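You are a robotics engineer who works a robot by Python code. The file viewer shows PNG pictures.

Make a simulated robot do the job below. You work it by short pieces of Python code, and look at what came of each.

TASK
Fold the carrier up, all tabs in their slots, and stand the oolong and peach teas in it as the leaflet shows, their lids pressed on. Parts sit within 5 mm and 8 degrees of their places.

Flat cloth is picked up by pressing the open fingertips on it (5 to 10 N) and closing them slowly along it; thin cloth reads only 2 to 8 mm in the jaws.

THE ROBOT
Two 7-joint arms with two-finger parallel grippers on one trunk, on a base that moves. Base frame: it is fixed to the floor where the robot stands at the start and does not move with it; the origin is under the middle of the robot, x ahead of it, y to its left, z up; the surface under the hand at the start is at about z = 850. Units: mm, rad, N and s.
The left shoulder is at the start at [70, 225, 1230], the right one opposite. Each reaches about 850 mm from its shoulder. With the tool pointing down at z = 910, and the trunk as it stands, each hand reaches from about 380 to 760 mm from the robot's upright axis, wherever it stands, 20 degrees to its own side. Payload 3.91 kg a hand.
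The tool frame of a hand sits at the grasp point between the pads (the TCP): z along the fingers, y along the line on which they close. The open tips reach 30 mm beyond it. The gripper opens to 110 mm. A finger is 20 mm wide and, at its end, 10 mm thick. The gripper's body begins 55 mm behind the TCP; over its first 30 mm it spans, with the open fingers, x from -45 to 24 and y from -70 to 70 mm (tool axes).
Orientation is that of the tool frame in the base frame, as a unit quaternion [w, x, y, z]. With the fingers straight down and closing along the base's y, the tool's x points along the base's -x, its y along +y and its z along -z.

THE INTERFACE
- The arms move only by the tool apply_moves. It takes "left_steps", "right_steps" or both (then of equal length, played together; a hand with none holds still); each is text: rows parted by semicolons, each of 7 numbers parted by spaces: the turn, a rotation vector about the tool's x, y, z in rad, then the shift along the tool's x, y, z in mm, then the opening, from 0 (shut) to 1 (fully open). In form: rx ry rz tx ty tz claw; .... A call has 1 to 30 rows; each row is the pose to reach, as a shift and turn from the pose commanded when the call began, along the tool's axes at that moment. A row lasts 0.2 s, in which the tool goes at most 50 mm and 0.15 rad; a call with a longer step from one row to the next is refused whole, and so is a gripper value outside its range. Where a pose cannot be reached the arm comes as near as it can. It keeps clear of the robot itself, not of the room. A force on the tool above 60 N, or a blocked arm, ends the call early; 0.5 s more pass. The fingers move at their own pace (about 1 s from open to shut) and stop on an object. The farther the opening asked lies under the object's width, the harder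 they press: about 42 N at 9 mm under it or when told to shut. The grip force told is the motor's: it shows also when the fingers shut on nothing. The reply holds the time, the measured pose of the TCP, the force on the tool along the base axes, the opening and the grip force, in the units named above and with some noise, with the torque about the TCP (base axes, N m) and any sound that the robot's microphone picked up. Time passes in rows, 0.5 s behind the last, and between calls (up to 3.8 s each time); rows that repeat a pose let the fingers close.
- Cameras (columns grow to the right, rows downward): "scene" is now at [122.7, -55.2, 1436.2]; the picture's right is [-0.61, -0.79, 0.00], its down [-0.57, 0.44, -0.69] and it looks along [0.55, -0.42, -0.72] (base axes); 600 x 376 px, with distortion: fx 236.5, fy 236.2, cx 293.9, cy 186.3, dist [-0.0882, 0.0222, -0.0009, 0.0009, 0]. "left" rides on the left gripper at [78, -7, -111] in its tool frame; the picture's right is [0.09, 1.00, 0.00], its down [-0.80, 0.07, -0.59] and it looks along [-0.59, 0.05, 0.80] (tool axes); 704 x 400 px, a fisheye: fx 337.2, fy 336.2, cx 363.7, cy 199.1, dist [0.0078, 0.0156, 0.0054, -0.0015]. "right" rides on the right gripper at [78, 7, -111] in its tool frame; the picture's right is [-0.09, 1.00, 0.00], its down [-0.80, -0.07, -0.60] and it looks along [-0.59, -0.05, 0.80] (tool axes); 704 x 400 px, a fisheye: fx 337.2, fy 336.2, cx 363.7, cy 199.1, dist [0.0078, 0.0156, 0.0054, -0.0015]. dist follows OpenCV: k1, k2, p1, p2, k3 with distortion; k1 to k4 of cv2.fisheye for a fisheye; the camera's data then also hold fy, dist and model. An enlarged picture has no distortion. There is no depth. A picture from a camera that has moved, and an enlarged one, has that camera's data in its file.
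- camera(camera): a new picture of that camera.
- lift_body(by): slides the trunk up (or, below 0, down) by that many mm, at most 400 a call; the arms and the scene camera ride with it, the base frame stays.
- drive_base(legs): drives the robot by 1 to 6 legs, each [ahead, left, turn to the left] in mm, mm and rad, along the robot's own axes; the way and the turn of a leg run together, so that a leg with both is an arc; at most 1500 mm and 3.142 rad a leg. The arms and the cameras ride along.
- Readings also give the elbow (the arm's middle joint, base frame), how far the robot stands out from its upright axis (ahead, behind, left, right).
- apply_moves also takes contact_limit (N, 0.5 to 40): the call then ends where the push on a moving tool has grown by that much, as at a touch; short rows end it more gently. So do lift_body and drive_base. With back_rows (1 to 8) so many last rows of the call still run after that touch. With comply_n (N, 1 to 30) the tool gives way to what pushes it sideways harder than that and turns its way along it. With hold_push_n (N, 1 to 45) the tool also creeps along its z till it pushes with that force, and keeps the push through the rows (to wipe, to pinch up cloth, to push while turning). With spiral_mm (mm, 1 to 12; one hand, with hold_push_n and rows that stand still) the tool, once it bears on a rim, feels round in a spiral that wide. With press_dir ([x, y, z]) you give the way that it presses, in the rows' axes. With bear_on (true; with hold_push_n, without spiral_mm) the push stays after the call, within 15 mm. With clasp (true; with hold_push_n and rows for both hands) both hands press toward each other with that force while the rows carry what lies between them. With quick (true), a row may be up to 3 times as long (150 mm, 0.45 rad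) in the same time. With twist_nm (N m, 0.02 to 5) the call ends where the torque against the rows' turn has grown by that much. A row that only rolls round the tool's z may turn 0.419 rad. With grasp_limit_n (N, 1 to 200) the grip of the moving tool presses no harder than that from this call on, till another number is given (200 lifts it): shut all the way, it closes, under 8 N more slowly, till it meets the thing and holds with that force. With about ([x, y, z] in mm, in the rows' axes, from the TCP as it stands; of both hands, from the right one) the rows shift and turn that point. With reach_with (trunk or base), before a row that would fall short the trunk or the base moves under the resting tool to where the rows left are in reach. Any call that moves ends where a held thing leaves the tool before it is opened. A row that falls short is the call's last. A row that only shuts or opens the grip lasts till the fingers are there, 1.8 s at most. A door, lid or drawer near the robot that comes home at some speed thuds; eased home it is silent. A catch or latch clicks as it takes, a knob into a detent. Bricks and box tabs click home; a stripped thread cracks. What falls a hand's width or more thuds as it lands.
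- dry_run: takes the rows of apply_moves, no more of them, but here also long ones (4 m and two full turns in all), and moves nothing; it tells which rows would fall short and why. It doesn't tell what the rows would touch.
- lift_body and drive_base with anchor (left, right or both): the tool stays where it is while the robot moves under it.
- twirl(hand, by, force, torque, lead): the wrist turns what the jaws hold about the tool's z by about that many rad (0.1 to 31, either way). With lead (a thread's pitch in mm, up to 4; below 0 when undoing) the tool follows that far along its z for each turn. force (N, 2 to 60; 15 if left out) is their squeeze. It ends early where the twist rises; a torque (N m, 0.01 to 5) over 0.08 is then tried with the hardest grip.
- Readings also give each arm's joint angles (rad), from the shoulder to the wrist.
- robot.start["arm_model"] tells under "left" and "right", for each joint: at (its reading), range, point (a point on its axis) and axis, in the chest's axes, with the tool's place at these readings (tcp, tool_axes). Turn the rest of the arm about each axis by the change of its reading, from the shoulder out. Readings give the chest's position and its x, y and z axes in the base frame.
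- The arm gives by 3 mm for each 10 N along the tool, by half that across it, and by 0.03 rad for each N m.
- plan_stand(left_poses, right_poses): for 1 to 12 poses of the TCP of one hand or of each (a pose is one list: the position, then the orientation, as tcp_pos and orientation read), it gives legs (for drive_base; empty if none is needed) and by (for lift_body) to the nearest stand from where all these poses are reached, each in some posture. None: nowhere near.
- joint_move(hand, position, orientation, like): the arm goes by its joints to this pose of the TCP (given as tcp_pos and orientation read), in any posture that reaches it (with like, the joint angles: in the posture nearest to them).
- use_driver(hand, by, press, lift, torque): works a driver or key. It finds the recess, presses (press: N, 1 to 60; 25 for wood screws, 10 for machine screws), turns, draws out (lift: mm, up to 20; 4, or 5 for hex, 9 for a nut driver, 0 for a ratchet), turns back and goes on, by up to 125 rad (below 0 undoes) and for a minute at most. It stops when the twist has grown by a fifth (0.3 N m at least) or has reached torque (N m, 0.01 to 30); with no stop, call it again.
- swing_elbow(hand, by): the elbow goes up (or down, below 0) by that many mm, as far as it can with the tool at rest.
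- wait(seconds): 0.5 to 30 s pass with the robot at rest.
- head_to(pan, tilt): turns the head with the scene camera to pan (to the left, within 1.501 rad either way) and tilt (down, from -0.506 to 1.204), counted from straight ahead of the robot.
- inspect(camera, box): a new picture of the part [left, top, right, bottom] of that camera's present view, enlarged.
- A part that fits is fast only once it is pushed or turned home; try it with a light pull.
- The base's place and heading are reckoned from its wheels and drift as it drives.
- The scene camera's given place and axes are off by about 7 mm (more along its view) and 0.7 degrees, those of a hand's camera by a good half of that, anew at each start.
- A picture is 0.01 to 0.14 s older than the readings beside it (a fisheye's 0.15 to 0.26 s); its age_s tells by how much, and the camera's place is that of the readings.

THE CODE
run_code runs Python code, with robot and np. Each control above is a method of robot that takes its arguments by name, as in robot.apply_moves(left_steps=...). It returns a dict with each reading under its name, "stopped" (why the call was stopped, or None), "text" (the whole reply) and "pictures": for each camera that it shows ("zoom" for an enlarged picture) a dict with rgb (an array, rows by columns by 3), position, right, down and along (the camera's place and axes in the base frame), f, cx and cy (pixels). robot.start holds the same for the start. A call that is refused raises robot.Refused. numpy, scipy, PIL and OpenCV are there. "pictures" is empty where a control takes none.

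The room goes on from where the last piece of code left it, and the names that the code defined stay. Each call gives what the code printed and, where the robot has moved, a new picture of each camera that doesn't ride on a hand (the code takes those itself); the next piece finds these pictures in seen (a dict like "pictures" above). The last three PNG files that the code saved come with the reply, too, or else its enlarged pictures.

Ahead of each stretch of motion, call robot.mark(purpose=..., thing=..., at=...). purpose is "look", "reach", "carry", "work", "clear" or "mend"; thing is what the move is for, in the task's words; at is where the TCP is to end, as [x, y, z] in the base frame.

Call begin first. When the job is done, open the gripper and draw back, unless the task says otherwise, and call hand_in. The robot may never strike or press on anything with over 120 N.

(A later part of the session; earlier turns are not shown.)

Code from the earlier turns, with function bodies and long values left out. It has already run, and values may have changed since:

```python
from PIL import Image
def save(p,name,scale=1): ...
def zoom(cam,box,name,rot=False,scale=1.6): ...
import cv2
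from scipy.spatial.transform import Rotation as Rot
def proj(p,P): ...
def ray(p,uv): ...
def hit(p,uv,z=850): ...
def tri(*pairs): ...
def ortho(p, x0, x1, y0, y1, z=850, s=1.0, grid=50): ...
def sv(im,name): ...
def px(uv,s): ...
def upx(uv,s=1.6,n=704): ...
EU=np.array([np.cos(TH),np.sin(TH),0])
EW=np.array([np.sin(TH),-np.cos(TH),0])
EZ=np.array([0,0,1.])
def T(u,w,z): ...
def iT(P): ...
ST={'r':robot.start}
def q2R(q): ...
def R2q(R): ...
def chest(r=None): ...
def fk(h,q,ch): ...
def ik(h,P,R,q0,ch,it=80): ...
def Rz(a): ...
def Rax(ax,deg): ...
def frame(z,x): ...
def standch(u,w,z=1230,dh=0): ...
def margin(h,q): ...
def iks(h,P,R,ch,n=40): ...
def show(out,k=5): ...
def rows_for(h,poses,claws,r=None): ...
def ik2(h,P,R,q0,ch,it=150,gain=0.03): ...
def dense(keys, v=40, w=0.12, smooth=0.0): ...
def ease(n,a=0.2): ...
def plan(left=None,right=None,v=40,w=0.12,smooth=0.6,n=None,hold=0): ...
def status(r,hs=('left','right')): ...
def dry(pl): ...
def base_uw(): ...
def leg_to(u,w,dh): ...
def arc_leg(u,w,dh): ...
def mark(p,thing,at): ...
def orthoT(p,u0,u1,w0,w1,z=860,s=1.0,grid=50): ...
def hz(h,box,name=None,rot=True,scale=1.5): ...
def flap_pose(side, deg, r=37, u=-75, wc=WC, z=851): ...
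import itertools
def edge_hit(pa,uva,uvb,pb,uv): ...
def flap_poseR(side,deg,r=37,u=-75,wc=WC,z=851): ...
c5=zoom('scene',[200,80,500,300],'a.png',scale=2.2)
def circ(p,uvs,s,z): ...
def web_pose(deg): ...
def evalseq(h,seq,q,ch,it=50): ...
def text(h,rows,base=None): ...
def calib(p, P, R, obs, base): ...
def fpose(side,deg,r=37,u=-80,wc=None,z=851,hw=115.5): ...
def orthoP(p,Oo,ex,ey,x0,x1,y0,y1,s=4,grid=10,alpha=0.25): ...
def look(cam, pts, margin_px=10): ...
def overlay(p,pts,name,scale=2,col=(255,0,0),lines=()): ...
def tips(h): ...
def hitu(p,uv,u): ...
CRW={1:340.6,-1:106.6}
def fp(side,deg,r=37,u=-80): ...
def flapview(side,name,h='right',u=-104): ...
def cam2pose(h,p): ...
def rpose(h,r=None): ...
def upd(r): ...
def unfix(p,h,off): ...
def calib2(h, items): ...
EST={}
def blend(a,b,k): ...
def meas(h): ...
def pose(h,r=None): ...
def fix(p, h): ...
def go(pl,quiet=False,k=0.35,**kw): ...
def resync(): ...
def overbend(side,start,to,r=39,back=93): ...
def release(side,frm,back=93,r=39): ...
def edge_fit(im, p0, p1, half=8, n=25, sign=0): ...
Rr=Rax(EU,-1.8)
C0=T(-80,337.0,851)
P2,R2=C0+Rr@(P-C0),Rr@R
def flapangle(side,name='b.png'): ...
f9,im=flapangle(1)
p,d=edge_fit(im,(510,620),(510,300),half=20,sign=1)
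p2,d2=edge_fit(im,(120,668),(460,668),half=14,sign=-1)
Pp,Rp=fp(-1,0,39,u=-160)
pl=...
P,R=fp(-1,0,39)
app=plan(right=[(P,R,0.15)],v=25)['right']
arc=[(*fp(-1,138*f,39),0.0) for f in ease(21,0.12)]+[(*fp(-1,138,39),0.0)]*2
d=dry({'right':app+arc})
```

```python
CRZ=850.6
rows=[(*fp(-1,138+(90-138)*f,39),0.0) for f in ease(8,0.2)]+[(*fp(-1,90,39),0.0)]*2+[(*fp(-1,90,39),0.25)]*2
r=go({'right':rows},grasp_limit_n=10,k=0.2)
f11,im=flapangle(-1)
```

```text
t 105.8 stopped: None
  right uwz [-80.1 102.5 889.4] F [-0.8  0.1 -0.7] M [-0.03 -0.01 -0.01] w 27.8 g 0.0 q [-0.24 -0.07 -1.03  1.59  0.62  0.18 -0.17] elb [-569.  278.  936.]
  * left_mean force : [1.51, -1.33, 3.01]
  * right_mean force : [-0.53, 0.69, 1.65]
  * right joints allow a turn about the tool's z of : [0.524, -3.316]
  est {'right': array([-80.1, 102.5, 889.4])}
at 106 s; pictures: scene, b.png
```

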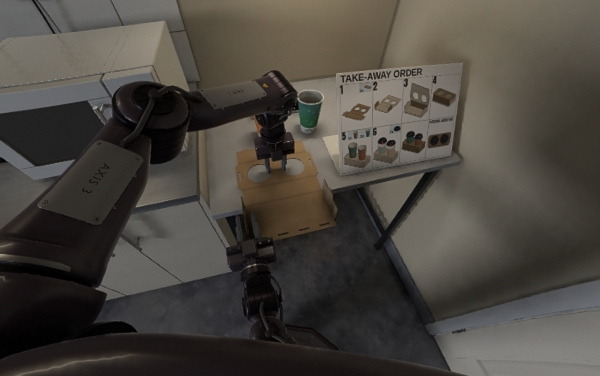

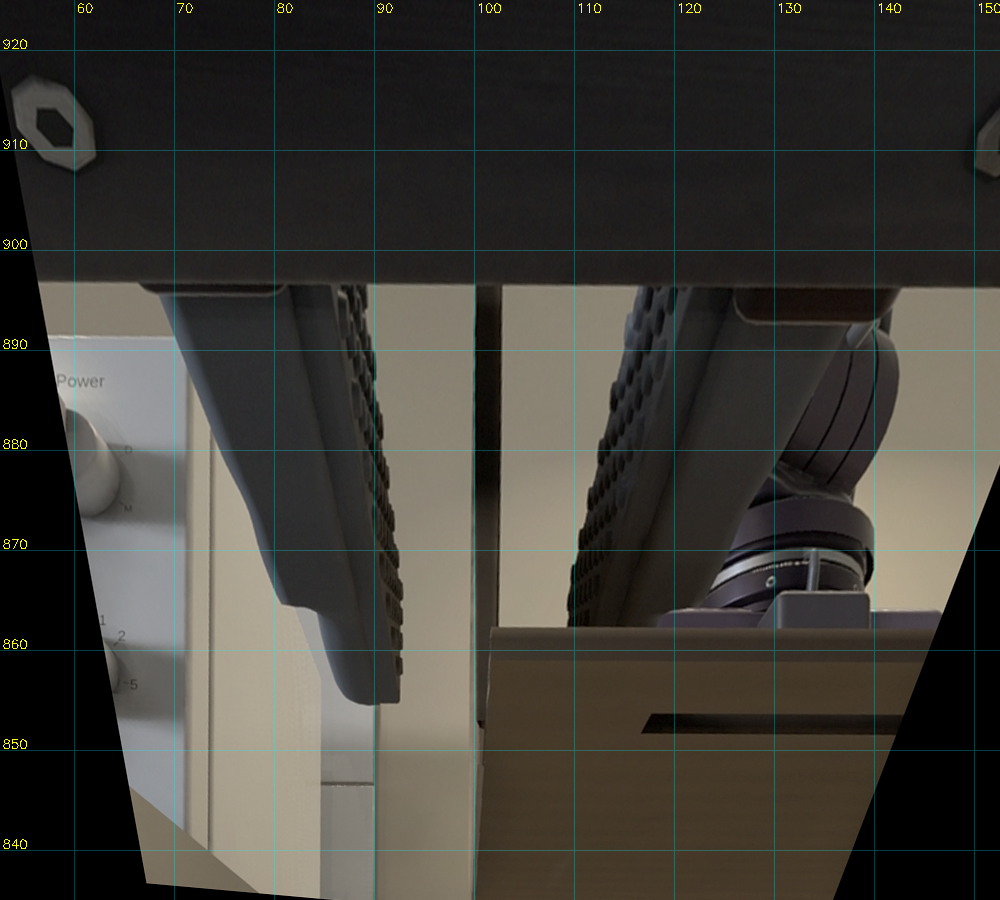

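```python
p,d=edge_fit(im,(498,600),(500,300),half=14,sign=1); p2,d2=edge_fit(im,(520,628),(900,630),half=10,sign=-1)
print('left flap',np.degrees(np.arctan2(-d[1],d[0])),'base',np.degrees(np.arctan2(-d2[1],d2[0])))
LB,LT,LF=60.0,110.0,58.0
def chain(C,A_,B_,N_,tb,ph,ps):
    # returns creases and directions; C = back crease centre
    dv=lambda a:A_*np.cos(np.radians(a))+N_*np.sin(np.radians(a))
    P2=C+LB*dv(tb); P3=P2+LT*dv(tb+ph); return P2,P3,dv(tb+ph+ps)
def lgrip(C,yaw,tb,ph,ps,xs=-1,rg=28,bg=-107):
    Ry=Rz(np.radians(yaw)); A_,B_=Ry@EU,Ry@EW
    P2,P3,dd=chain(C,A_,B_,EZ,tb,ph,ps); return P3+rg*dd+bg*B_, frame(B_,xs*dd)
def rgrip(C,yaw,a=-112,b=45):
    Ry=Rz(np.radians(yaw)); A_,B_=Ry@EU,Ry@EW; return C+a*A_+b*B_, frame(A_,B_)
states=[(0,0,0),(30,10,0),(60,15,5),(86,20,10),(88,45,15),(89,70,20),(90,90,20)]
ch=chest(); res=[]
for uc,wc,zc,yaw in itertools.product((-60,-100,-140),(220,280),(900,990),(0,15,30)):
    C=T(uc,wc,zc)
    mr,qr,er=evalseq('right',[rgrip(C,yaw)],[0,0.5,-1.2,1.7,0.9,0,-1.3],ch,60)
    for xs in (-1,1):
        best=None
        for j7 in (-2.0,0.0,2.0):
            ml,ql,el=evalseq('left',[lgrip(C,yaw,*s,xs=xs) for s in states],[1.5,0.6,-1.6,1.6,0,0,j7],ch,30)
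            if best is None or ml.min()>best[0].min(): best=(ml,ql,el)
        res.append((min(mr.min(),best[0].min()),(uc,wc,zc,yaw,xs),mr,best[0],best[1][0],best[1][-1]))
res.sort(key=lambda t:-t[0])
for x in res[:25]: print(*x[1:])
```

```text
left flap 89.48237 base -1.2394909
(-60, 280, 900, 0, -1) [0.46] [0.74 0.99 0.52 0.18 0.09 0.15 0.28] [ 0.76  0.7  -1.05  0.97 -0.37  0.99  2.27] [ 0.39  1.26 -1.46  2.23  0.33  0.39 -1.27]
(-60, 220, 900, 0, -1) [0.49] [0.69 0.97 0.5  0.16 0.06 0.13 0.26] [ 0.73  0.82 -1.07  1.01 -0.31  1.09  2.32] [ 0.25  1.45 -1.4   2.26  0.39  0.57 -1.26]
(-100, 280, 900, 0, -1) [0.41] [ 0.33  0.83  0.38  0.07 -0.15  0.08  0.23] [ 0.82  0.85 -1.42  1.2   0.21  0.9   2.67] [ 0.74  1.23 -1.99  2.29  0.53  0.34 -1.33]
(-60, 280, 900, 15, -1) [0.51] [ 0.25  0.67  0.26 -0.11 -0.76  0.1   0.25] [ 0.71  1.   -1.43  1.39  0.44  0.64  2.75] [ 0.6   1.01 -1.93  2.26  0.8   0.07 -1.44]
(-100, 220, 900, 0, -1) [0.43] [ 0.59  0.81  0.36  0.04 -1.09  0.05  0.19] [ 0.62  0.93 -1.07  1.23 -0.15  1.    2.41] [ 0.2   1.45 -1.48  2.32  0.42  0.54 -1.38]
(-60, 280, 990, 0, -1) [0.17] [ 0.57  0.86  0.43  0.08 -2.22 -2.17  0.03] [ 0.78  0.86 -0.97  1.26 -0.37  0.85  2.43] [ 0.46  1.44 -1.36  2.48  0.28  0.28 -1.14]
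(-60, 280, 900, 30, -1) [0.64] [ 0.29  0.39  0.05 -2.29  0.01  0.18  0.34] [ 0.67  1.16 -1.62  1.69  0.75  0.29  2.71] [ 0.36  0.68 -1.82  2.18  1.08 -0.12 -1.72]
(-140, 280, 900, 0, -1) [0.37] [ 0.34  0.68  0.26 -1.28 -2.82  0.03  0.18] [ 0.8   0.93 -1.48  1.38  0.28  0.81  2.67] [ 0.64  1.2  -2.01  2.33  0.56  0.32 -1.46]
(-60, 220, 900, 15, -1) [0.48] [ 0.35  0.66  0.24 -1.6  -2.86  0.03  0.18] [ 0.45  1.09 -1.09  1.41  0.28  0.78  2.65] [ 0.17  1.25 -1.54  2.33  0.65  0.28 -1.47]
(-60, 220, 990, 0, -1) [0.2] [ 0.52  0.83  0.41  0.06 -3.13 -3.09  0.  ] [ 0.75  0.99 -0.99  1.29 -0.3   0.96  2.49] [ 0.3   1.69 -1.32  2.51  0.4   0.5  -1.12]
(-100, 280, 900, 15, -1) [0.44] [ 0.28  0.53  0.14 -3.21 -2.67  0.06  0.22] [ 0.72  1.07 -1.53  1.54  0.52  0.57  2.73] [ 0.52  0.96 -1.98  2.29  0.87  0.07 -1.57]
(-140, 220, 900, 0, -1) [0.39] [ 0.52  0.66  0.23 -2.21 -3.84 -0.22  0.15] [ 0.55  1.03 -1.12  1.41  0.01  0.93  2.48] [ 0.14  1.44 -1.54  2.37  0.44  0.53 -1.51]
(-100, 280, 900, 30, -1) [0.57] [ 0.36  0.28 -1.51 -3.86 -0.38  0.17  0.33] [ 0.66  1.2  -1.7   1.8   0.82  0.26  2.64] [ 0.21  0.63 -1.8   2.18  1.09 -0.05 -1.85]
(-140, 280, 900, 30, -1) [0.5] [ 0.44  0.18 -4.27 -4.65 -0.44  0.18  0.34] [ 0.63  1.22 -1.77  1.89  0.88  0.24  2.56] [ 0.06  0.58 -1.77  2.17  1.08  0.03 -1.97]
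(-100, 220, 900, 15, -1) [0.42] [ 0.33  0.53  0.12 -4.98 -5.17 -0.45  0.15] [ 0.43  1.17 -1.19  1.55  0.42  0.71  2.67] [ 0.12  1.22 -1.63  2.36  0.7   0.29 -1.6 ]
(-60, 220, 900, 30, -1) [0.58] [ 0.21  0.4   0.01 -5.7  -3.18  0.06  0.23] [ 0.65  1.27 -1.66  1.66  0.83  0.4   2.79] [ 0.31  0.89 -1.86  2.28  1.08  0.03 -1.69]
(-140, 280, 900, 15, -1) [0.4] [ 0.32  0.41  0.03 -6.1  -3.88  0.04  0.21] [ 0.72  1.13 -1.62  1.67  0.59  0.5   2.68] [ 0.42  0.89 -2.02  2.3   0.92  0.09 -1.7 ]
(-60, 280, 990, 0, 1) [0.17] [ 0.47  0.35  0.37  0.08 -2.22 -5.44 -6.21] [ 1.33  0.83 -2.1   1.18  0.81  0.75  0.13] [ 1.5   1.38 -2.45  2.48  0.47  0.27 -3.  ]
(-60, 220, 990, 0, 1) [0.2] [ 1.03  0.83  0.41  0.05 -3.23 -6.23 -6.36] [ 0.88  1.03 -1.26  1.3   0.    0.97 -0.44] [ 0.42  1.69 -1.42  2.51  0.39  0.51 -3.  ]
(-60, 280, 900, 0, 1) [0.46] [ 0.97  0.99  0.52  0.18 -1.05 -4.62 -6.45] [ 0.82  0.74 -1.28  1.   -0.02  1.01 -0.6 ] [ 1.22  1.13 -2.43  2.22  0.72  0.33 -3.  ]
(-100, 280, 990, 0, -1) [0.1] [ 0.49  0.69  0.29 -1.48 -6.49 -5.51 -1.5 ] [ 0.7   0.96 -0.99  1.46 -0.23  0.78  2.51] [ 0.39  1.44 -1.43  2.51  0.32  0.24 -1.28]
(-60, 220, 900, 0, 1) [0.49] [ 0.44  0.31  0.34  0.16 -1.16 -4.77 -6.79] [ 0.98  0.73 -1.89  0.78  1.03  0.98  0.24] [ 1.13  1.41 -2.35  2.25  0.56  0.54 -3.  ]
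(-100, 280, 900, 0, 1) [0.41] [ 1.1   0.83  0.38  0.07 -1.76 -5.32 -7.22] [ 0.76  0.84 -1.31  1.21  0.08  0.9  -0.57] [ 1.04  1.16 -2.33  2.29  0.68  0.31 -3.  ]
(-100, 220, 990, 0, -1) [0.13] [ 0.42  0.67  0.27 -2.4  -7.34 -6.43 -2.44] [ 0.67  1.1  -1.03  1.48 -0.12  0.89  2.59] [ 0.18  1.72 -1.35  2.51  0.44  0.49 -1.27]
(-60, 280, 900, 15, 1) [0.51] [ 1.09  0.66  0.26 -0.11 -3.01 -5.9  -7.4 ] [ 0.66  1.   -1.34  1.4   0.38  0.65 -0.44] [ 1.1   0.77 -2.53  2.24  1.21 -0.06 -3.  ]
at 106 s; pictures: none, as the robot has not moved
```

```python
WC=219.3
RB=frame(EU,EW)
Pl=T(-107,WC-10,851.5)
mark('reach','base of the carrier',Pl)
P,R=pose('right')
pl=plan(right=[(P-EU*78,R,0.25),(T(-172,170,866),Rax(EU,-55)@R,0.28),(T(-162,WC-10,851.5),RB,0.28)],v=32,smooth=0.45,hold=1)
print(np.array([iT(p) for p,_,_ in pl['right']]).round())
d=dry(pl)
if 'every row' in d['text']:
    r=go(pl)
    z=look('right',[T(-119,190,851),T(-119,270,851),T(-104,240,875),T(-104,240,825)])
    sv(orthoP(z,T(-119.4,0,0),EW,EZ,180,290,825,880,10),'a.png')
    c13=zoom('scene',[210,130,400,290],'c.png',scale=2)
```

```text
[[ -87.  103.  889.]
 [-103.  103.  889.]
 [-126.  103.  889.]
 [-152.  104.  889.]
 [-160.  110.  887.]
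 [-161.  119.  884.]
 [-163.  127.  881.]
 [-165.  135.  878.]
 [-166.  143.  875.]
 [-168.  152.  872.]
 [-170.  160.  870.]
 [-171.  168.  867.]
 [-171.  176.  864.]
 [-169.  183.  861.]
 [-167.  191.  858.]
 [-165.  198.  856.]
 [-163.  204.  854.]
 [-162.  208.  852.]
 [-162.  209.  852.]
 [-162.  209.  852.]]
dry(20 rows): every row is in reach
t 110.8 stopped: None
  right uwz [-162.2  209.5  851.2] F [ 0.6  0.6 -0.2] M [ 0.01 -0.04 -0.01] w 32.1 g 0.0 q [-0.16  0.42 -1.23  1.78  0.88  0.16 -1.4 ] elb [-606.  415.  950.]
  * right joints allow a turn about the tool's z of : [4.887, -1.745]
  est {'right': array([-162.2,  209.5,  851.2])}
at 111 s; pictures: scene, a.png, c.png
```

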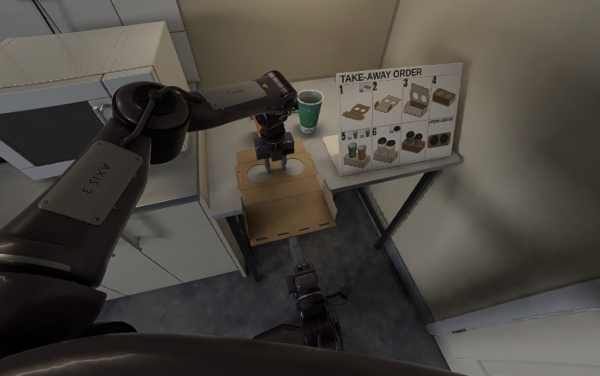

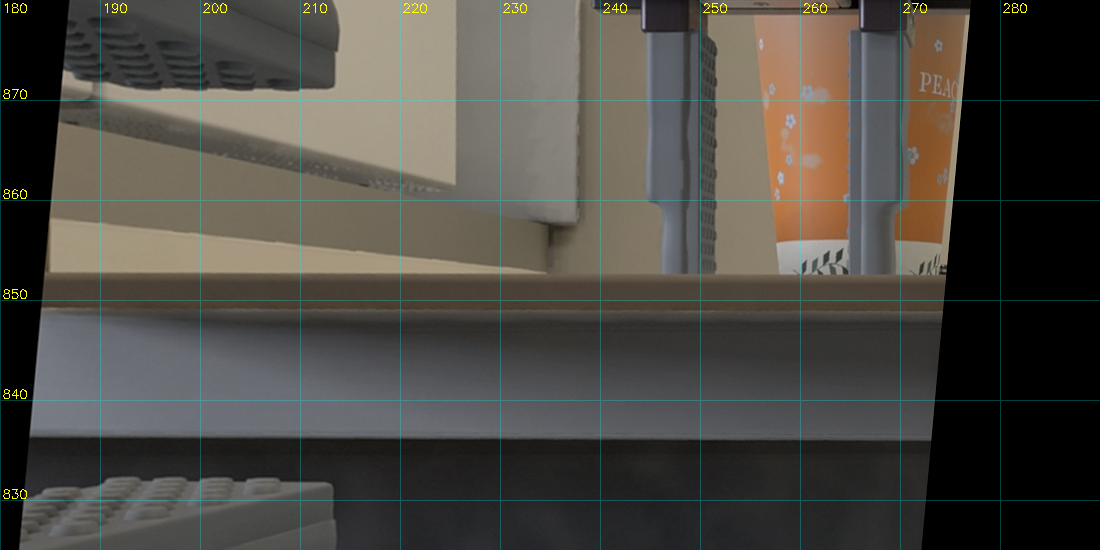

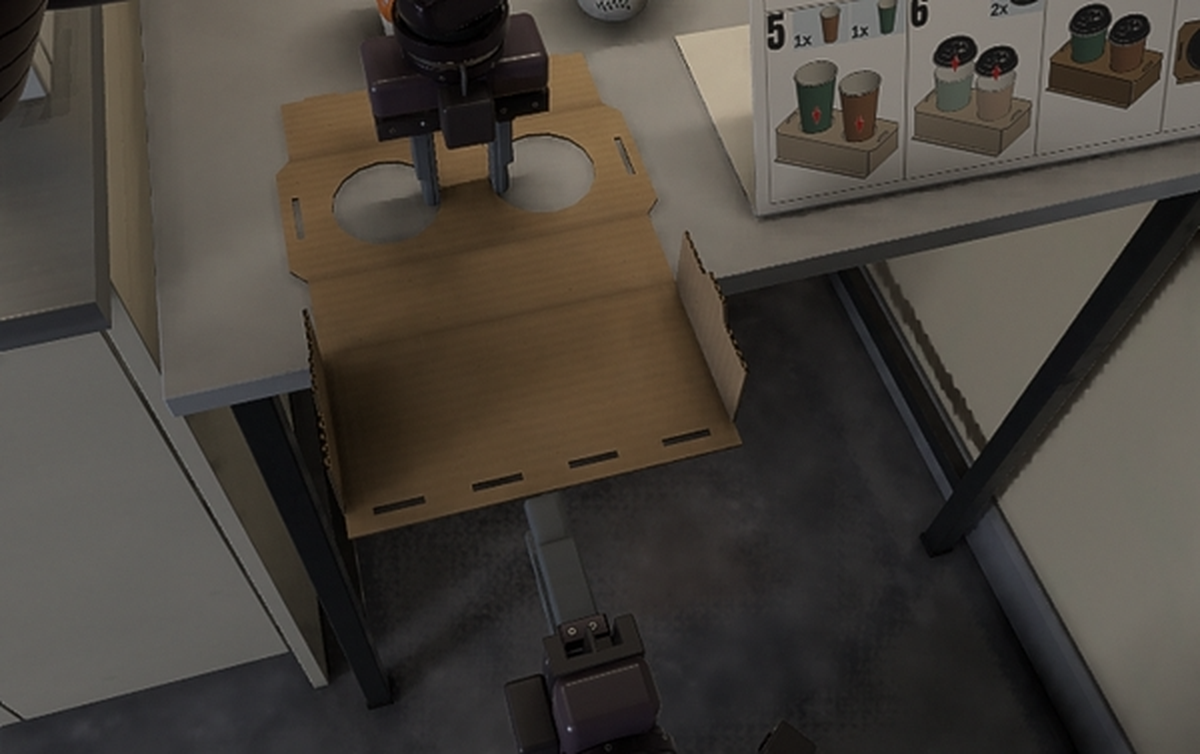

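```python
Pl=T(-107,WC-10,851.0)
rows=plan(right=[(Pl,RB,0.15)],v=22)['right']+[(Pl,RB,0.0)]
r=go({'right':rows},grasp_limit_n=200); status(r,('left',))
zb1=look('scene',[T(-125,95,851),T(-125,345,851),T(240,95,851),T(240,345,851)],3)
sv(orthoT(zb1,-140,260,60,380,852,2.8,grid=20),'a.png')
```

```text
t 112.5 stopped: None
  right uwz [-107.2  209.5  850.7] F [0.1 0.6 1.7] M [-0.02  0.15  0.01] w 2.2 g 42.3 q [-0.06  0.32 -1.18  1.68  0.81  0.11 -1.37] elb [-566.  407.  940.]
  * right joints allow a turn about the tool's z of : [3.665, -1.92]
  est {'right': array([-107.2,  209.5,  850.7])}
t 112.5 stopped: None
  left uwz [119.6 222.5 879.5] F [ 0.4 -0.2  2.1] M [ 0.12 -0.03  0.  ] w 37.5 g 20.2 q [ 1.6   0.1  -2.09  0.77 -1.21  0.38 -0.46] elb [ -77.   16. 1228.]
  * right joints allow a turn about the tool's z of : [3.665, -1.92]
at 113 s; pictures: scene, a.png
```

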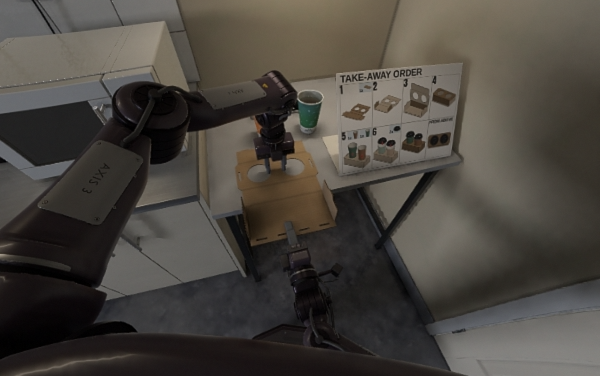

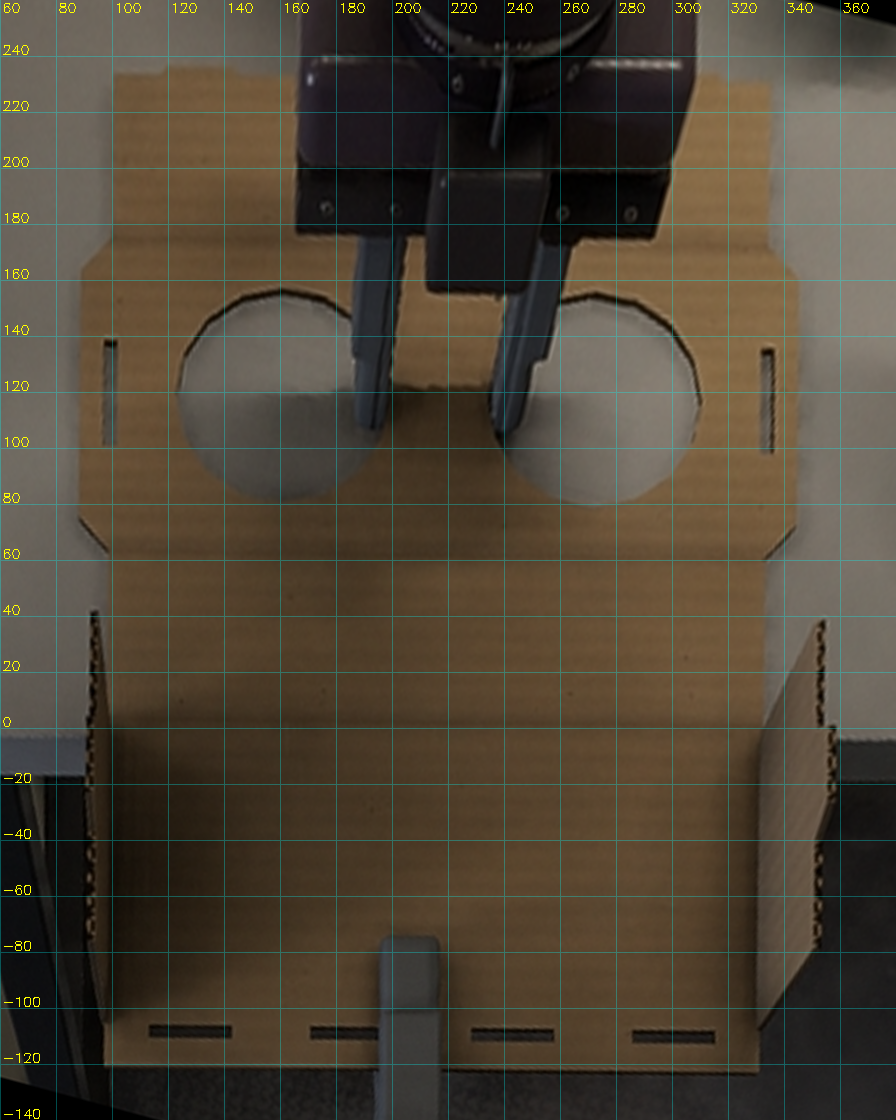

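```python
PR,RR=pose('right')
Rc=Rz(np.radians(-0.35))
CREL=(RR.T@(T(3.2,219.3,851.2)-PR), RR.T@np.stack([Rc@EU,Rc@EW,EZ],1))
def carrier():
    P,R=pose('right'); M=R@CREL[1]; return P+R@CREL[0],M[:,0],M[:,1],M[:,2]
PL,RL_=pose('left')
mark('carry','carrier',T(-192,235,1008))
pl=plan(left=[(PL+EZ*45,RL_,0.5),(T(60,150,985),RL_,0.4)],right=[(PR+EZ*3,RR,0.0),(T(-192,235,858),RR,0.0)],v=25)
pl['left']=[(PL+EZ*0.5,RL_,0.5)]*2+[(PL+EZ*8,RL_,0.5)]+pl['left'][1:]+[pl['left'][-1]]*2
pl['right']=[(PR,RR,0.0)]*4+pl['right']
pl['left']=[(a,b,0.5) for a,b,c in pl['left']]
print(len(pl['left']),len(pl['right'])); print(np.c_[[iT(p) for p,_,_ in pl['left']],[iT(p) for p,_,_ in pl['right']]].round())
d=dry(pl)
if 'every row' in d['text']:
    r=go(pl)
```

```text
12 12
[[ 120.  223.  880. -107.  209.  851.]
 [ 120.  223.  880. -107.  209.  851.]
 [ 120.  223.  888. -107.  209.  851.]
 [ 119.  222.  909. -107.  209.  851.]
 [ 114.  216.  927. -112.  211.  852.]
 [ 103.  202.  941. -123.  214.  854.]
 [  90.  187.  954. -135.  218.  855.]
 [  77.  171.  967. -148.  222.  856.]
 [  65.  156.  980. -161.  226.  856.]
 [  60.  150.  985. -174.  230.  857.]
 [  60.  150.  985. -187.  233.  858.]
 [  60.  150.  985. -192.  235.  858.]]
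dry(12 rows): every row is in reach
t 116.6 stopped: None
  left uwz [ 60.1 149.4 985. ] F [0.  0.2 0. ] M [-0.01  0.03 -0.02] w 54.4 g 0.1 q [ 1.92  0.5  -2.05  1.48 -1.3   0.33 -0.24] elb [ -75. -107. 1314.]
  right uwz [-191.6  235.2  858.1] F [-0.9 -0.4 -1. ] M [ 0.   -0.04  0.02] w 2.2 g 41.4 q [-0.2   0.54 -1.23  1.88  0.92  0.18 -1.38] elb [-624.  443.  965.]
  * left joints allow a turn about the tool's z of : [2.967, -3.316]
  * right joints allow a turn about the tool's z of : [4.887, -1.745]
  est {'left': array([ 60.1, 149.4, 985. ]), 'right': array([-191.6,  235.2,  858.1])}
at 117 s; pictures: scene
```

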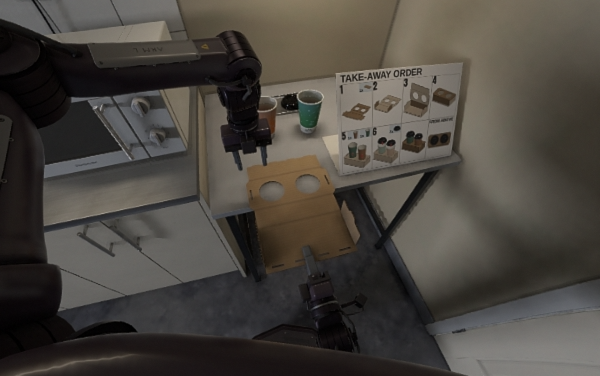

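```python
c0=chest()[0].copy()
r=upd(robot.lift_body(by=150)); status(r); dz=chest()[0]-c0; print(dz)
for h in EST: EST[h]=blend((EST[h][0]+dz,EST[h][1]),meas(h),0.5)
C,A_,B_,N_=carrier(); print(iT(C))
def lgrip(tb,ph,ps,rg=28,bg=-107):
    C,A_,B_,N_=carrier(); P2,P3,dd=chain(C,A_,B_,N_,tb,ph,ps); return P3+rg*dd+bg*B_, frame(B_,-dd)
def outline(tb,ph,ps):
    C,A_,B_,N_=carrier(); P2,P3,dd=chain(C,A_,B_,N_,tb,ph,ps); P4=P3+LF*dd; L=[]
    for a,b in ((C-124*A_,C),(C,P2),(P2,P3),(P3,P4)): L.append([a-117*B_,a+117*B_,b+117*B_,b-117*B_,a-117*B_])
    return L
z=look('scene',np.vstack(outline(0,0,0)),8); overlay(z,tips('right'),'a.png',2,lines=outline(0,0,0))
Ppre,Rpre=lgrip(0,0,0,bg=-170); print(iT(Ppre))
PL,RL_=pose('left'); print(np.degrees(Rot.from_matrix(Rpre@RL_.T).as_rotvec())@np.stack([EU,EW,EZ],1))
```

```text
t 119.0 stopped: None
  left uwz [ 60.1 149.4 985. ] F [0.2 0.9 0. ] M [-0.02  0.01 -0.01] w 54.4 g 0.0 q [ 1.93  0.49 -2.07  1.48 -1.28  0.34 -0.23] elb [ -76. -101. 1466.]
  right uwz [-191.6  235.2  858.1] F [ 0.3  0.1 -0.1] M [ 0.02 -0.08  0.01] w 2.2 g 42.2 q [-0.2   0.54 -1.23  1.88  0.92  0.18 -1.38] elb [-627.  448. 1116.]
[  0.8   0.4 150.3]
[ -80.08  244.77 1008.12]
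[ 118.75   75.74 1007.75]
[  -1.04  127.13 -127.17]
at 119 s; pictures: scene, a.png
```

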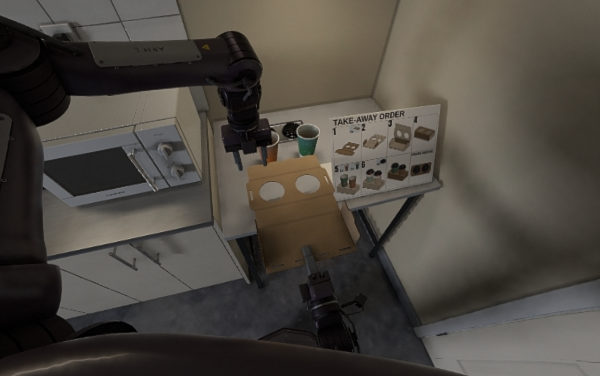

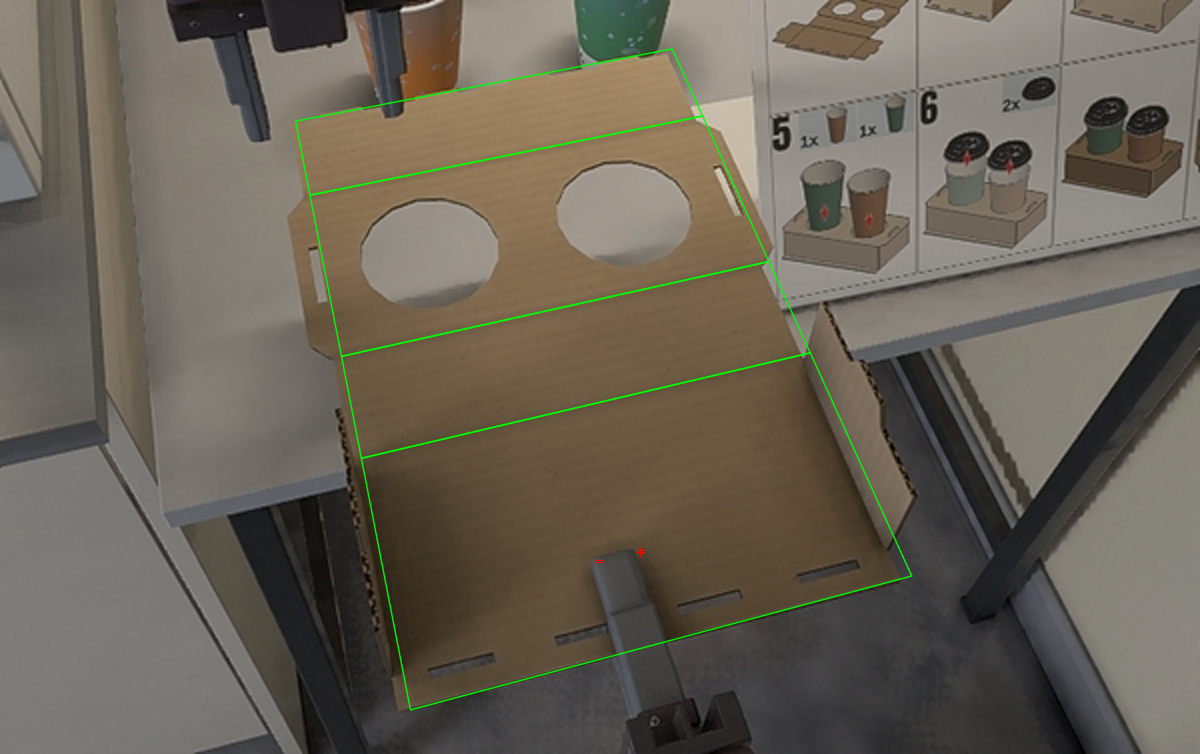

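```python
mw=zoom('scene',[95,115,215,215],'a.png',scale=2)
def status(r,hs=('left','right')):
    print('t',r.get('t'),'stopped:',r.get('stopped'))
    for h in hs:
        P,R=rpose(h,r); F=np.array(r[h+'_wrist_force']); M=np.array(r[h+'_ft_torque'])
        print(' ',h,'uwz',iT(P).round(1),'F',np.array([F@EU,F@EW,F[2]]).round(1),'M',np.array([M@EU,M@EW,M[2]]).round(2),'w',r[h+'_gripper_width'],'g',r[h+'_grasp_force'],'q',np.round(r[h+'_joint angles'],2),'elb',iT(np.array(r[h+'_elbow'])).round())
    known=set(robot.start)|{'text','pictures'}
    for k,v in r.items():
        if k not in known and 'joints allow' not in k:
            if 'mean' in k: F=np.array(v); v=np.array([F@EU,F@EW,F[2]]).round(2)
            print('  *',k,':',v)
```

```text
at 119 s; pictures: a.png
```

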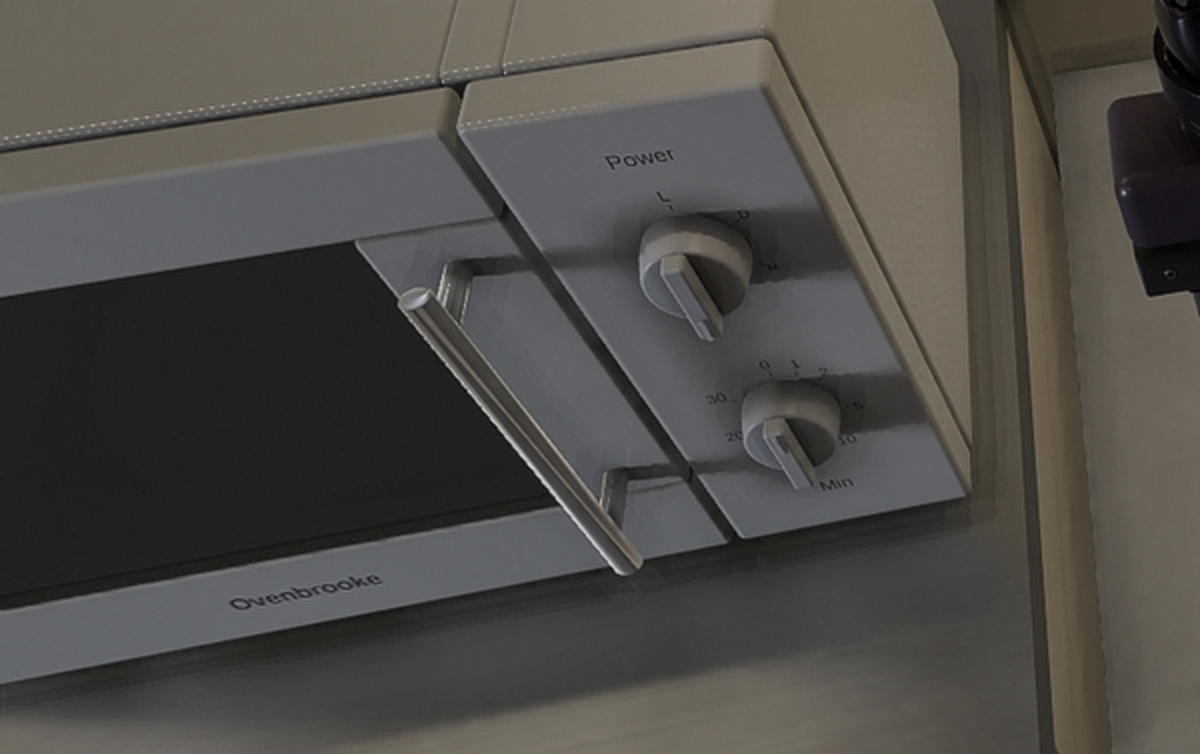

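```python
for nm,a,b in [('upper knob top',(672,260),(174,222)),('lower knob top',(775,423),(201,319)),('handle top',(414,297),(37,192)),('handle bot',(628,570),(100,372)),('corner bot',(965,497),(288,370)),('corner top',(762,88),(240,104))]:
    X,e=tri((mw,px(a,2)),(c5,px(b,2.2))); print(nm,iT(X).round(),e)
def preview(h,rows,q=None,ch=None,every=3):
    ch=ch or chest(); q=np.array(ST['r'][h+'_joint angles']) if q is None else q
    for i,(P,R,c) in enumerate(rows):
        q,e,a,pts=ik2(h,P,R,q,ch,14)
        if i%every==0 or i==len(rows)-1: print(i,iT(P).round(),q,'e%.1f'%e,'elb',iT(pts[3]).round(),'j5',iT(pts[4]).round(),'j6',iT(pts[5]).round())
    return q
def Rmid(s): return Rax(EU,-90*s)@RL_@Rot.from_rotvec([0,0,-np.pi*s]).as_matrix()
pl=plan(left=[(T(55,115,1110),Rmid(0.33),0.4),(T(60,85,1060),Rmid(0.66),0.35),(Ppre-EU*50,Rpre,0.3)],w=0.135)
q=preview('left',pl['left']); dry(pl)
```

```text
upper knob top [ 337. -160.  992.] [1.3 1.3]
lower knob top [ 313. -151.  893.] [0.2 0.2]
handle top [ 191. -196. 1116.] [3.1 3.1]
handle bot [ 185. -199.  944.] [6.1 6.1]
corner bot [242. -57. 885.] [2.1 2.1]
corner top [ 227.  -51. 1159.] [3.1 3.1]
0 [  61.  149. 1134.] [ 1.95  0.48 -2.1   1.47 -1.25  0.37 -0.2 ] e0.0 elb [ -72. -102. 1470.] j5 [  36.  152. 1394.] j6 [  62.  147. 1324.]
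3 [  60.  142. 1130.] [ 1.95  0.56 -2.12  1.52 -1.16  0.41 -0.03] e0.0 elb [ -74. -125. 1467.] j5 [  42.  124. 1389.] j6 [  68.  124. 1319.]
6 [  58.  131. 1122.] [ 1.9   0.74 -2.05  1.6  -1.06  0.38  0.25] e0.0 elb [ -80. -177. 1444.] j5 [  49.   69. 1375.] j6 [  71.   80. 1304.]
9 [  56.  119. 1113.] [ 1.8   0.95 -1.98  1.72 -0.92  0.31  0.55] e0.0 elb [ -98. -231. 1414.] j5 [  42.   11. 1352.] j6 [  61.   35. 1283.]
12 [  56.  108. 1099.] [ 1.68  1.07 -1.91  1.73 -0.78  0.36  0.8 ] e0.0 elb [-115. -262. 1388.] j5 [  45.  -36. 1316.] j6 [  65.   -4. 1252.]
15 [  58.   98. 1081.] [ 1.51  1.16 -1.85  1.69 -0.6   0.48  1.07] e0.0 elb [-131. -282. 1364.] j5 [  46.  -78. 1271.] j6 [  71.  -41. 1211.]
18 [  60.   87. 1064.] [ 1.32  1.23 -1.79  1.67 -0.35  0.55  1.4 ] e0.0 elb [-149. -298. 1343.] j5 [  32. -115. 1219.] j6 [  63.  -73. 1166.]
21 [  62.   83. 1046.] [ 1.14  1.19 -1.72  1.54 -0.17  0.75  1.74] e0.0 elb [-148. -292. 1320.] j5 [  35. -134. 1168.] j6 [  74.  -92. 1119.]
24 [  65.   79. 1028.] [ 0.9   1.11 -1.56  1.37  0.03  0.93  2.13] e0.0 elb [-151. -281. 1283.] j5 [  33. -146. 1110.] j6 [  79. -106. 1067.]
27 [  68.   77. 1014.] [ 0.67  1.02 -1.36  1.25  0.15  1.04  2.44] e0.0 elb [-163. -271. 1244.] j5 [  21. -150. 1063.] j6 [  74. -113. 1025.]
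30 [  69.   76. 1008.] [ 0.57  0.98 -1.24  1.21  0.15  1.08  2.54] e0.0 elb [-172. -266. 1227.] j5 [  15. -150. 1045.] j6 [  70. -114. 1008.]
dry(31 rows): every row is in reach
at 119 s; pictures: scene
```

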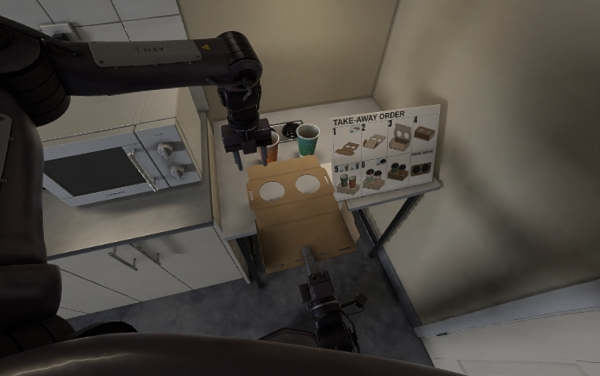

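```python
PR,RR=pose('right')
mark('reach','front wall of the carrier',lgrip(0,0,0)[0]-EU*50)
pl=plan(left=[(T(55,115,1110),Rmid(0.33),0.4),(T(60,85,1060),Rmid(0.66),0.35),(Ppre-EU*50,Rpre,0.35)],right=[(PR-EU*50,RR,0.0)],w=0.135,n=29,hold=1)
print(max(np.linalg.norm(Rot.from_matrix(a[1].T@b[1]).as_rotvec()) for a,b in zip(pl['left'][:-1],pl['left'][1:])))
d=dry(pl)
if 'every row' in d['text']:
    r=go(pl)
    C,A_,B_,N_=carrier()
    zs=look('left',[C+a*A_-117*B_+n*N_ for a in (140,235) for n in (-25,25)])
    sv(orthoP(zs,C-117*B_,A_,N_,130,250,-35,35,9),'a.png')
    Image.fromarray(robot.camera(camera='left')['pictures']['left']['rgb']).save('b.png')
```

```text
0.1434425559883154
dry(30 rows): every row is in reach
t 125.9 stopped: None
  left uwz [  68.8   75.6 1007. ] F [ 0.5 -0.  -0.3] M [-0.02 -0.01 -0.02] w 38.5 g 0.1 q [ 0.52  0.98 -1.14  1.22  0.03  1.08  2.45] elb [-181. -267. 1225.]
  right uwz [-240.3  234.7 1008.6] F [-0.7 -0.2 -1.5] M [ 0.04 -0.06  0.01] w 2.2 g 42.1 q [-0.29  0.61 -1.27  1.93  0.98  0.27 -1.39] elb [-651.  452. 1132.]
  est {'left': array([  68.7,   75.7, 1007.5]), 'right': array([-240.2,  234.8, 1008.2])}
at 126 s; pictures: scene, a.png, b.png
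```

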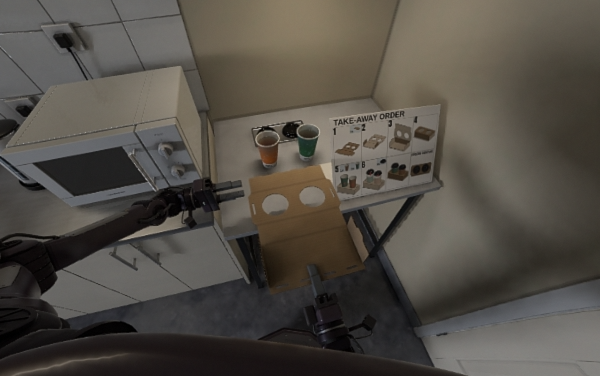

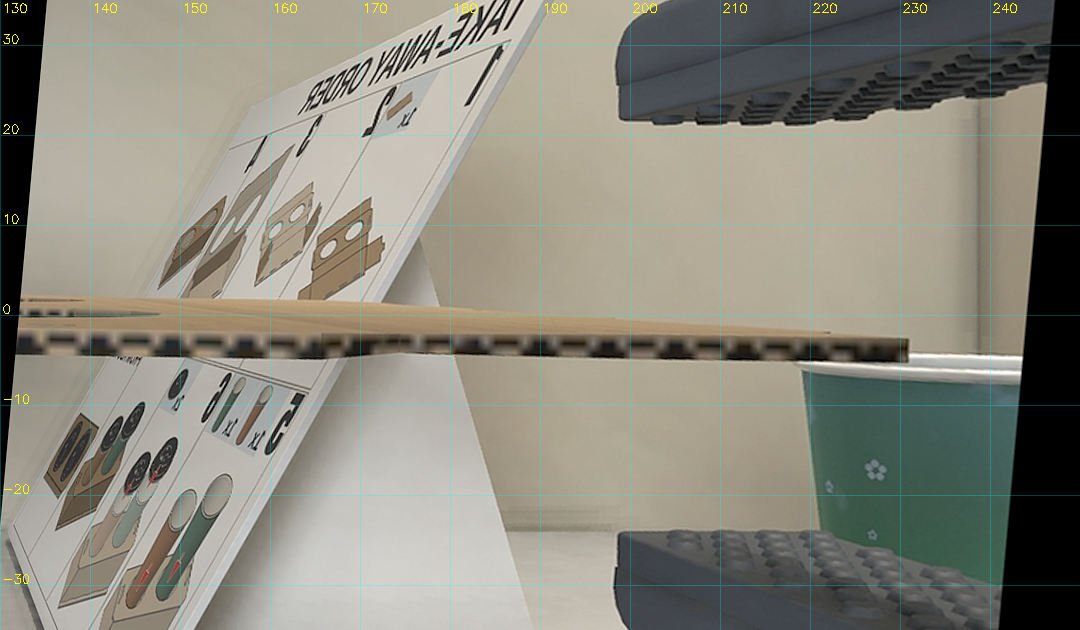

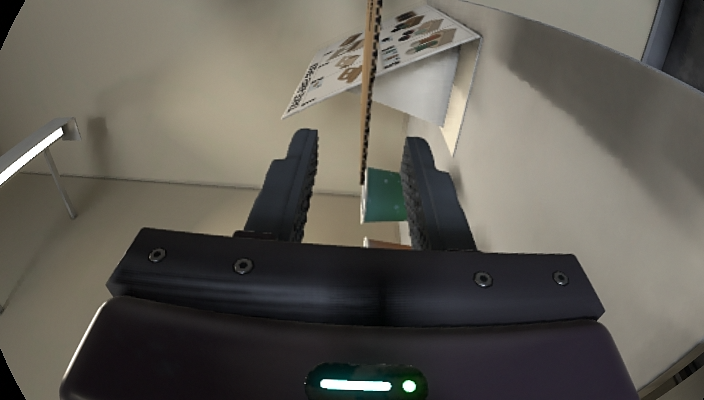

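```python
LB,LT,LF=60.3,111.0,58.5
C,A_,B_,N_=carrier()
Pg=C+199*A_-107*B_-3.6*N_; Rg=frame(B_,-A_)
rows=plan(left=[(Pg,Rg,0.15)],v=22)['left']+[(Pg,Rg,0.0)]
r=go({'left':rows},grasp_limit_n=200,k=0.2); status(r,('right',))
RGP=27.2
def fold_rows(st0,st1,n,shift=np.zeros(3),off0=np.zeros(3),off1=np.zeros(3),e=0.15,via=None):
    PR,RR=pose('right'); C,A_,B_,N_=carrier(); L=[];Rr=[]
    keys=np.array([st0]+(via or [])+[st1],float); tt=np.r_[0,np.cumsum(np.abs(np.diff(keys,axis=0)).sum(1))]; tt/=tt[-1]
    for f in ease(n,e):
        st=[np.interp(f,tt,keys[:,i]) for i in range(3)]; o=off0*(1-f)+off1*f
        P2,P3,dd=chain(C+shift*f,A_,B_,N_,*st)
        L.append((P3+RGP*dd-107*B_+o[0]*A_+o[1]*B_+o[2]*N_,frame(B_,-dd),0.0)); Rr.append((PR+shift*f,RR,0.0))
    return {'left':L,'right':Rr}
plA=fold_rows((-1.2,0,0),(82,25,10),24,shift=EU*90,off0=np.array([0.5,0,0]),via=[(40,16,5)])
for h in plA: plA[h].append(plA[h][-1])
q=preview('left',plA['left'],every=4); dry(plA)
plB=fold_rows((82,25,10),(90,90,20),16); 
q=preview('left',[(P+EU*90,R,c) for P,R,c in plB['left']],q=q,every=4)
```

```text
t 127.8 stopped: None
  left uwz [  69.9  137.8 1005.2] F [ 0.1 -0.  -0.1] M [ 0.01 -0.01  0.03] w 2.3 g 42.4 q [ 0.61  0.87 -1.23  1.2   0.06  0.98  2.47] elb [-161. -237. 1213.]
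  est {'left': array([  69.8,  138.2, 1004.4])}
t 127.8 stopped: None
  right uwz [-240.   235.9 1008.5] F [ 0.7 -0.4 -0.6] M [-0.05 -0.06 -0.01] w 2.2 g 42.0 q [-0.29  0.61 -1.27  1.93  0.98  0.27 -1.39] elb [-650.  454. 1132.]
0 [  71.  138. 1008.] [ 0.62  0.86 -1.23  1.19  0.04  0.98  2.46] e0.0 elb [-160. -238. 1212.] j5 [  24.  -94. 1047.] j6 [  72.  -52. 1008.]
4 [  77.  138. 1063.] [ 0.71  0.98 -1.27  1.36  0.09  0.9   2.25] e0.0 elb [-156. -260. 1242.] j5 [  29.  -98. 1094.] j6 [  78.  -52. 1063.]
8 [  66.  138. 1121.] [ 0.8   1.11 -1.33  1.56  0.14  0.81  1.97] e0.0 elb [-159. -286. 1277.] j5 [  18. -104. 1145.] j6 [  66.  -52. 1121.]
12 [  36.  138. 1167.] [ 0.87  1.25 -1.38  1.77  0.16  0.71  1.64] e0.0 elb [-172. -310. 1307.] j5 [  -8. -109. 1186.] j6 [  37.  -52. 1167.]
16 [  -7.  138. 1196.] [ 0.9   1.37 -1.42  1.98  0.19  0.62  1.26] e0.0 elb [-191. -330. 1330.] j5 [ -46. -113. 1212.] j6 [  -6.  -52. 1196.]
20 [ -55.  137. 1202.] [ 0.88  1.46 -1.46  2.15  0.22  0.55  0.83] e0.0 elb [-209. -344. 1345.] j5 [ -90. -117. 1219.] j6 [ -55.  -53. 1202.]
24 [ -75.  137. 1199.] [ 0.86  1.48 -1.49  2.2   0.24  0.53  0.63] e0.0 elb [-214. -347. 1348.] j5 [-108. -118. 1216.] j6 [ -74.  -53. 1199.]
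dry(25 rows): every row is in reach
0 [ -79.  137. 1197.] [ 0.86  1.48 -1.5   2.21  0.25  0.52  0.58] e0.0 elb [-215. -348. 1349.] j5 [-111. -118. 1215.] j6 [ -79.  -53. 1197.]
4 [-122.  137. 1173.] [ 0.78  1.49 -1.58  2.28  0.3   0.49  0.07] e0.0 elb [-219. -350. 1347.] j5 [-150. -119. 1194.] j6 [-122.  -53. 1173.]
8 [-156.  137. 1134.] [ 0.7   1.44 -1.67  2.26  0.37  0.49 -0.48] e0.0 elb [-214. -345. 1330.] j5 [-181. -119. 1158.] j6 [-156.  -53. 1134.]
12 [-174.  137. 1086.] [ 0.63  1.33 -1.74  2.16  0.44  0.52 -0.97] e0.0 elb [-205. -332. 1303.] j5 [-198. -118. 1114.] j6 [-173.  -53. 1086.]
15 [-176.  137. 1060.] [ 0.61  1.27 -1.77  2.08  0.47  0.55 -1.2 ] e0.0 elb [-200. -324. 1287.] j5 [-200. -117. 1089.] j6 [-175.  -53. 1060.]
at 128 s; pictures: scene
```

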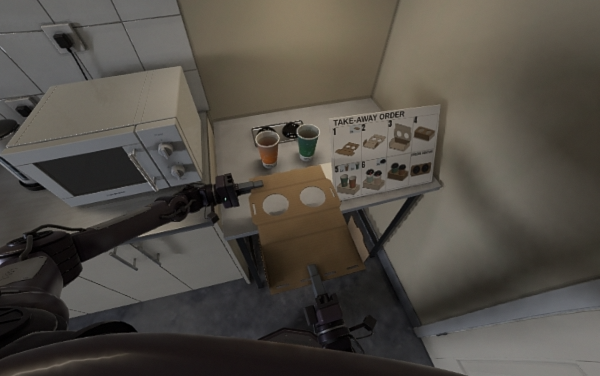

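```python
mark('work','back wall of the carrier',plA['left'][-1][0])
r=go(plA,k=0.15)
STT=(82,25,10)
def sideview(name,b=-117,a0=-150,a1=40,n0=-15,n1=230,s=4,st=None):
    C,A_,B_,N_=carrier()
    z=look('left',[C+a*A_+b*B_+n*N_ for a in (a0,a1) for n in (n0,n1)])
    im=orthoP(z,C+b*B_,-A_,N_,-a1,-a0,n0,n1,s)
    if st is not None:
        P2,P3,dd=chain(np.zeros(3),np.array([1.,0,0]),None,np.array([0,0,1.]),*st)
        for X in (np.zeros(3),P2,P3,P3+LF*dd): cv2.drawMarker(im,(int((a1-X[0])*s),int((n1-X[2])*s)),(255,0,0),cv2.MARKER_CROSS,11,1)
    sv(im,name); return z
sideview('a.png',st=STT)
C,A_,B_,N_=carrier()
z=look('scene',np.vstack(outline(*STT)),8); overlay(z,tips('right'),'b.png',2,lines=outline(*STT))
Image.fromarray(robot.camera(camera='right')['pictures']['right']['rgb']).rotate(-90,expand=True).resize((600,1056),Image.LANCZOS).save('c.png')
```

```text
t 133.1 stopped: None
  left uwz [ -76.2  137.9 1199.1] F [ 0.5 -1.4 -0.7] M [-0.03 -0.07 -0.03] w 1.8 g 42.0 q [ 0.82  1.49 -1.46  2.2   0.25  0.54  0.63] elb [-216. -345. 1350.]
  right uwz [-150.3  235.2 1007.3] F [-0.5 -0.9 -1.3] M [ 0.08  0.05 -0.02] w 2.2 g 41.9 q [-0.13  0.47 -1.19  1.82  0.85  0.12 -1.37] elb [-602.  437. 1106.]
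  est {'left': array([ -75.3,  137.3, 1198.7]), 'right': array([-150.2,  234.8, 1008.1])}
at 133 s; pictures: scene, a.png, b.png, c.png
```

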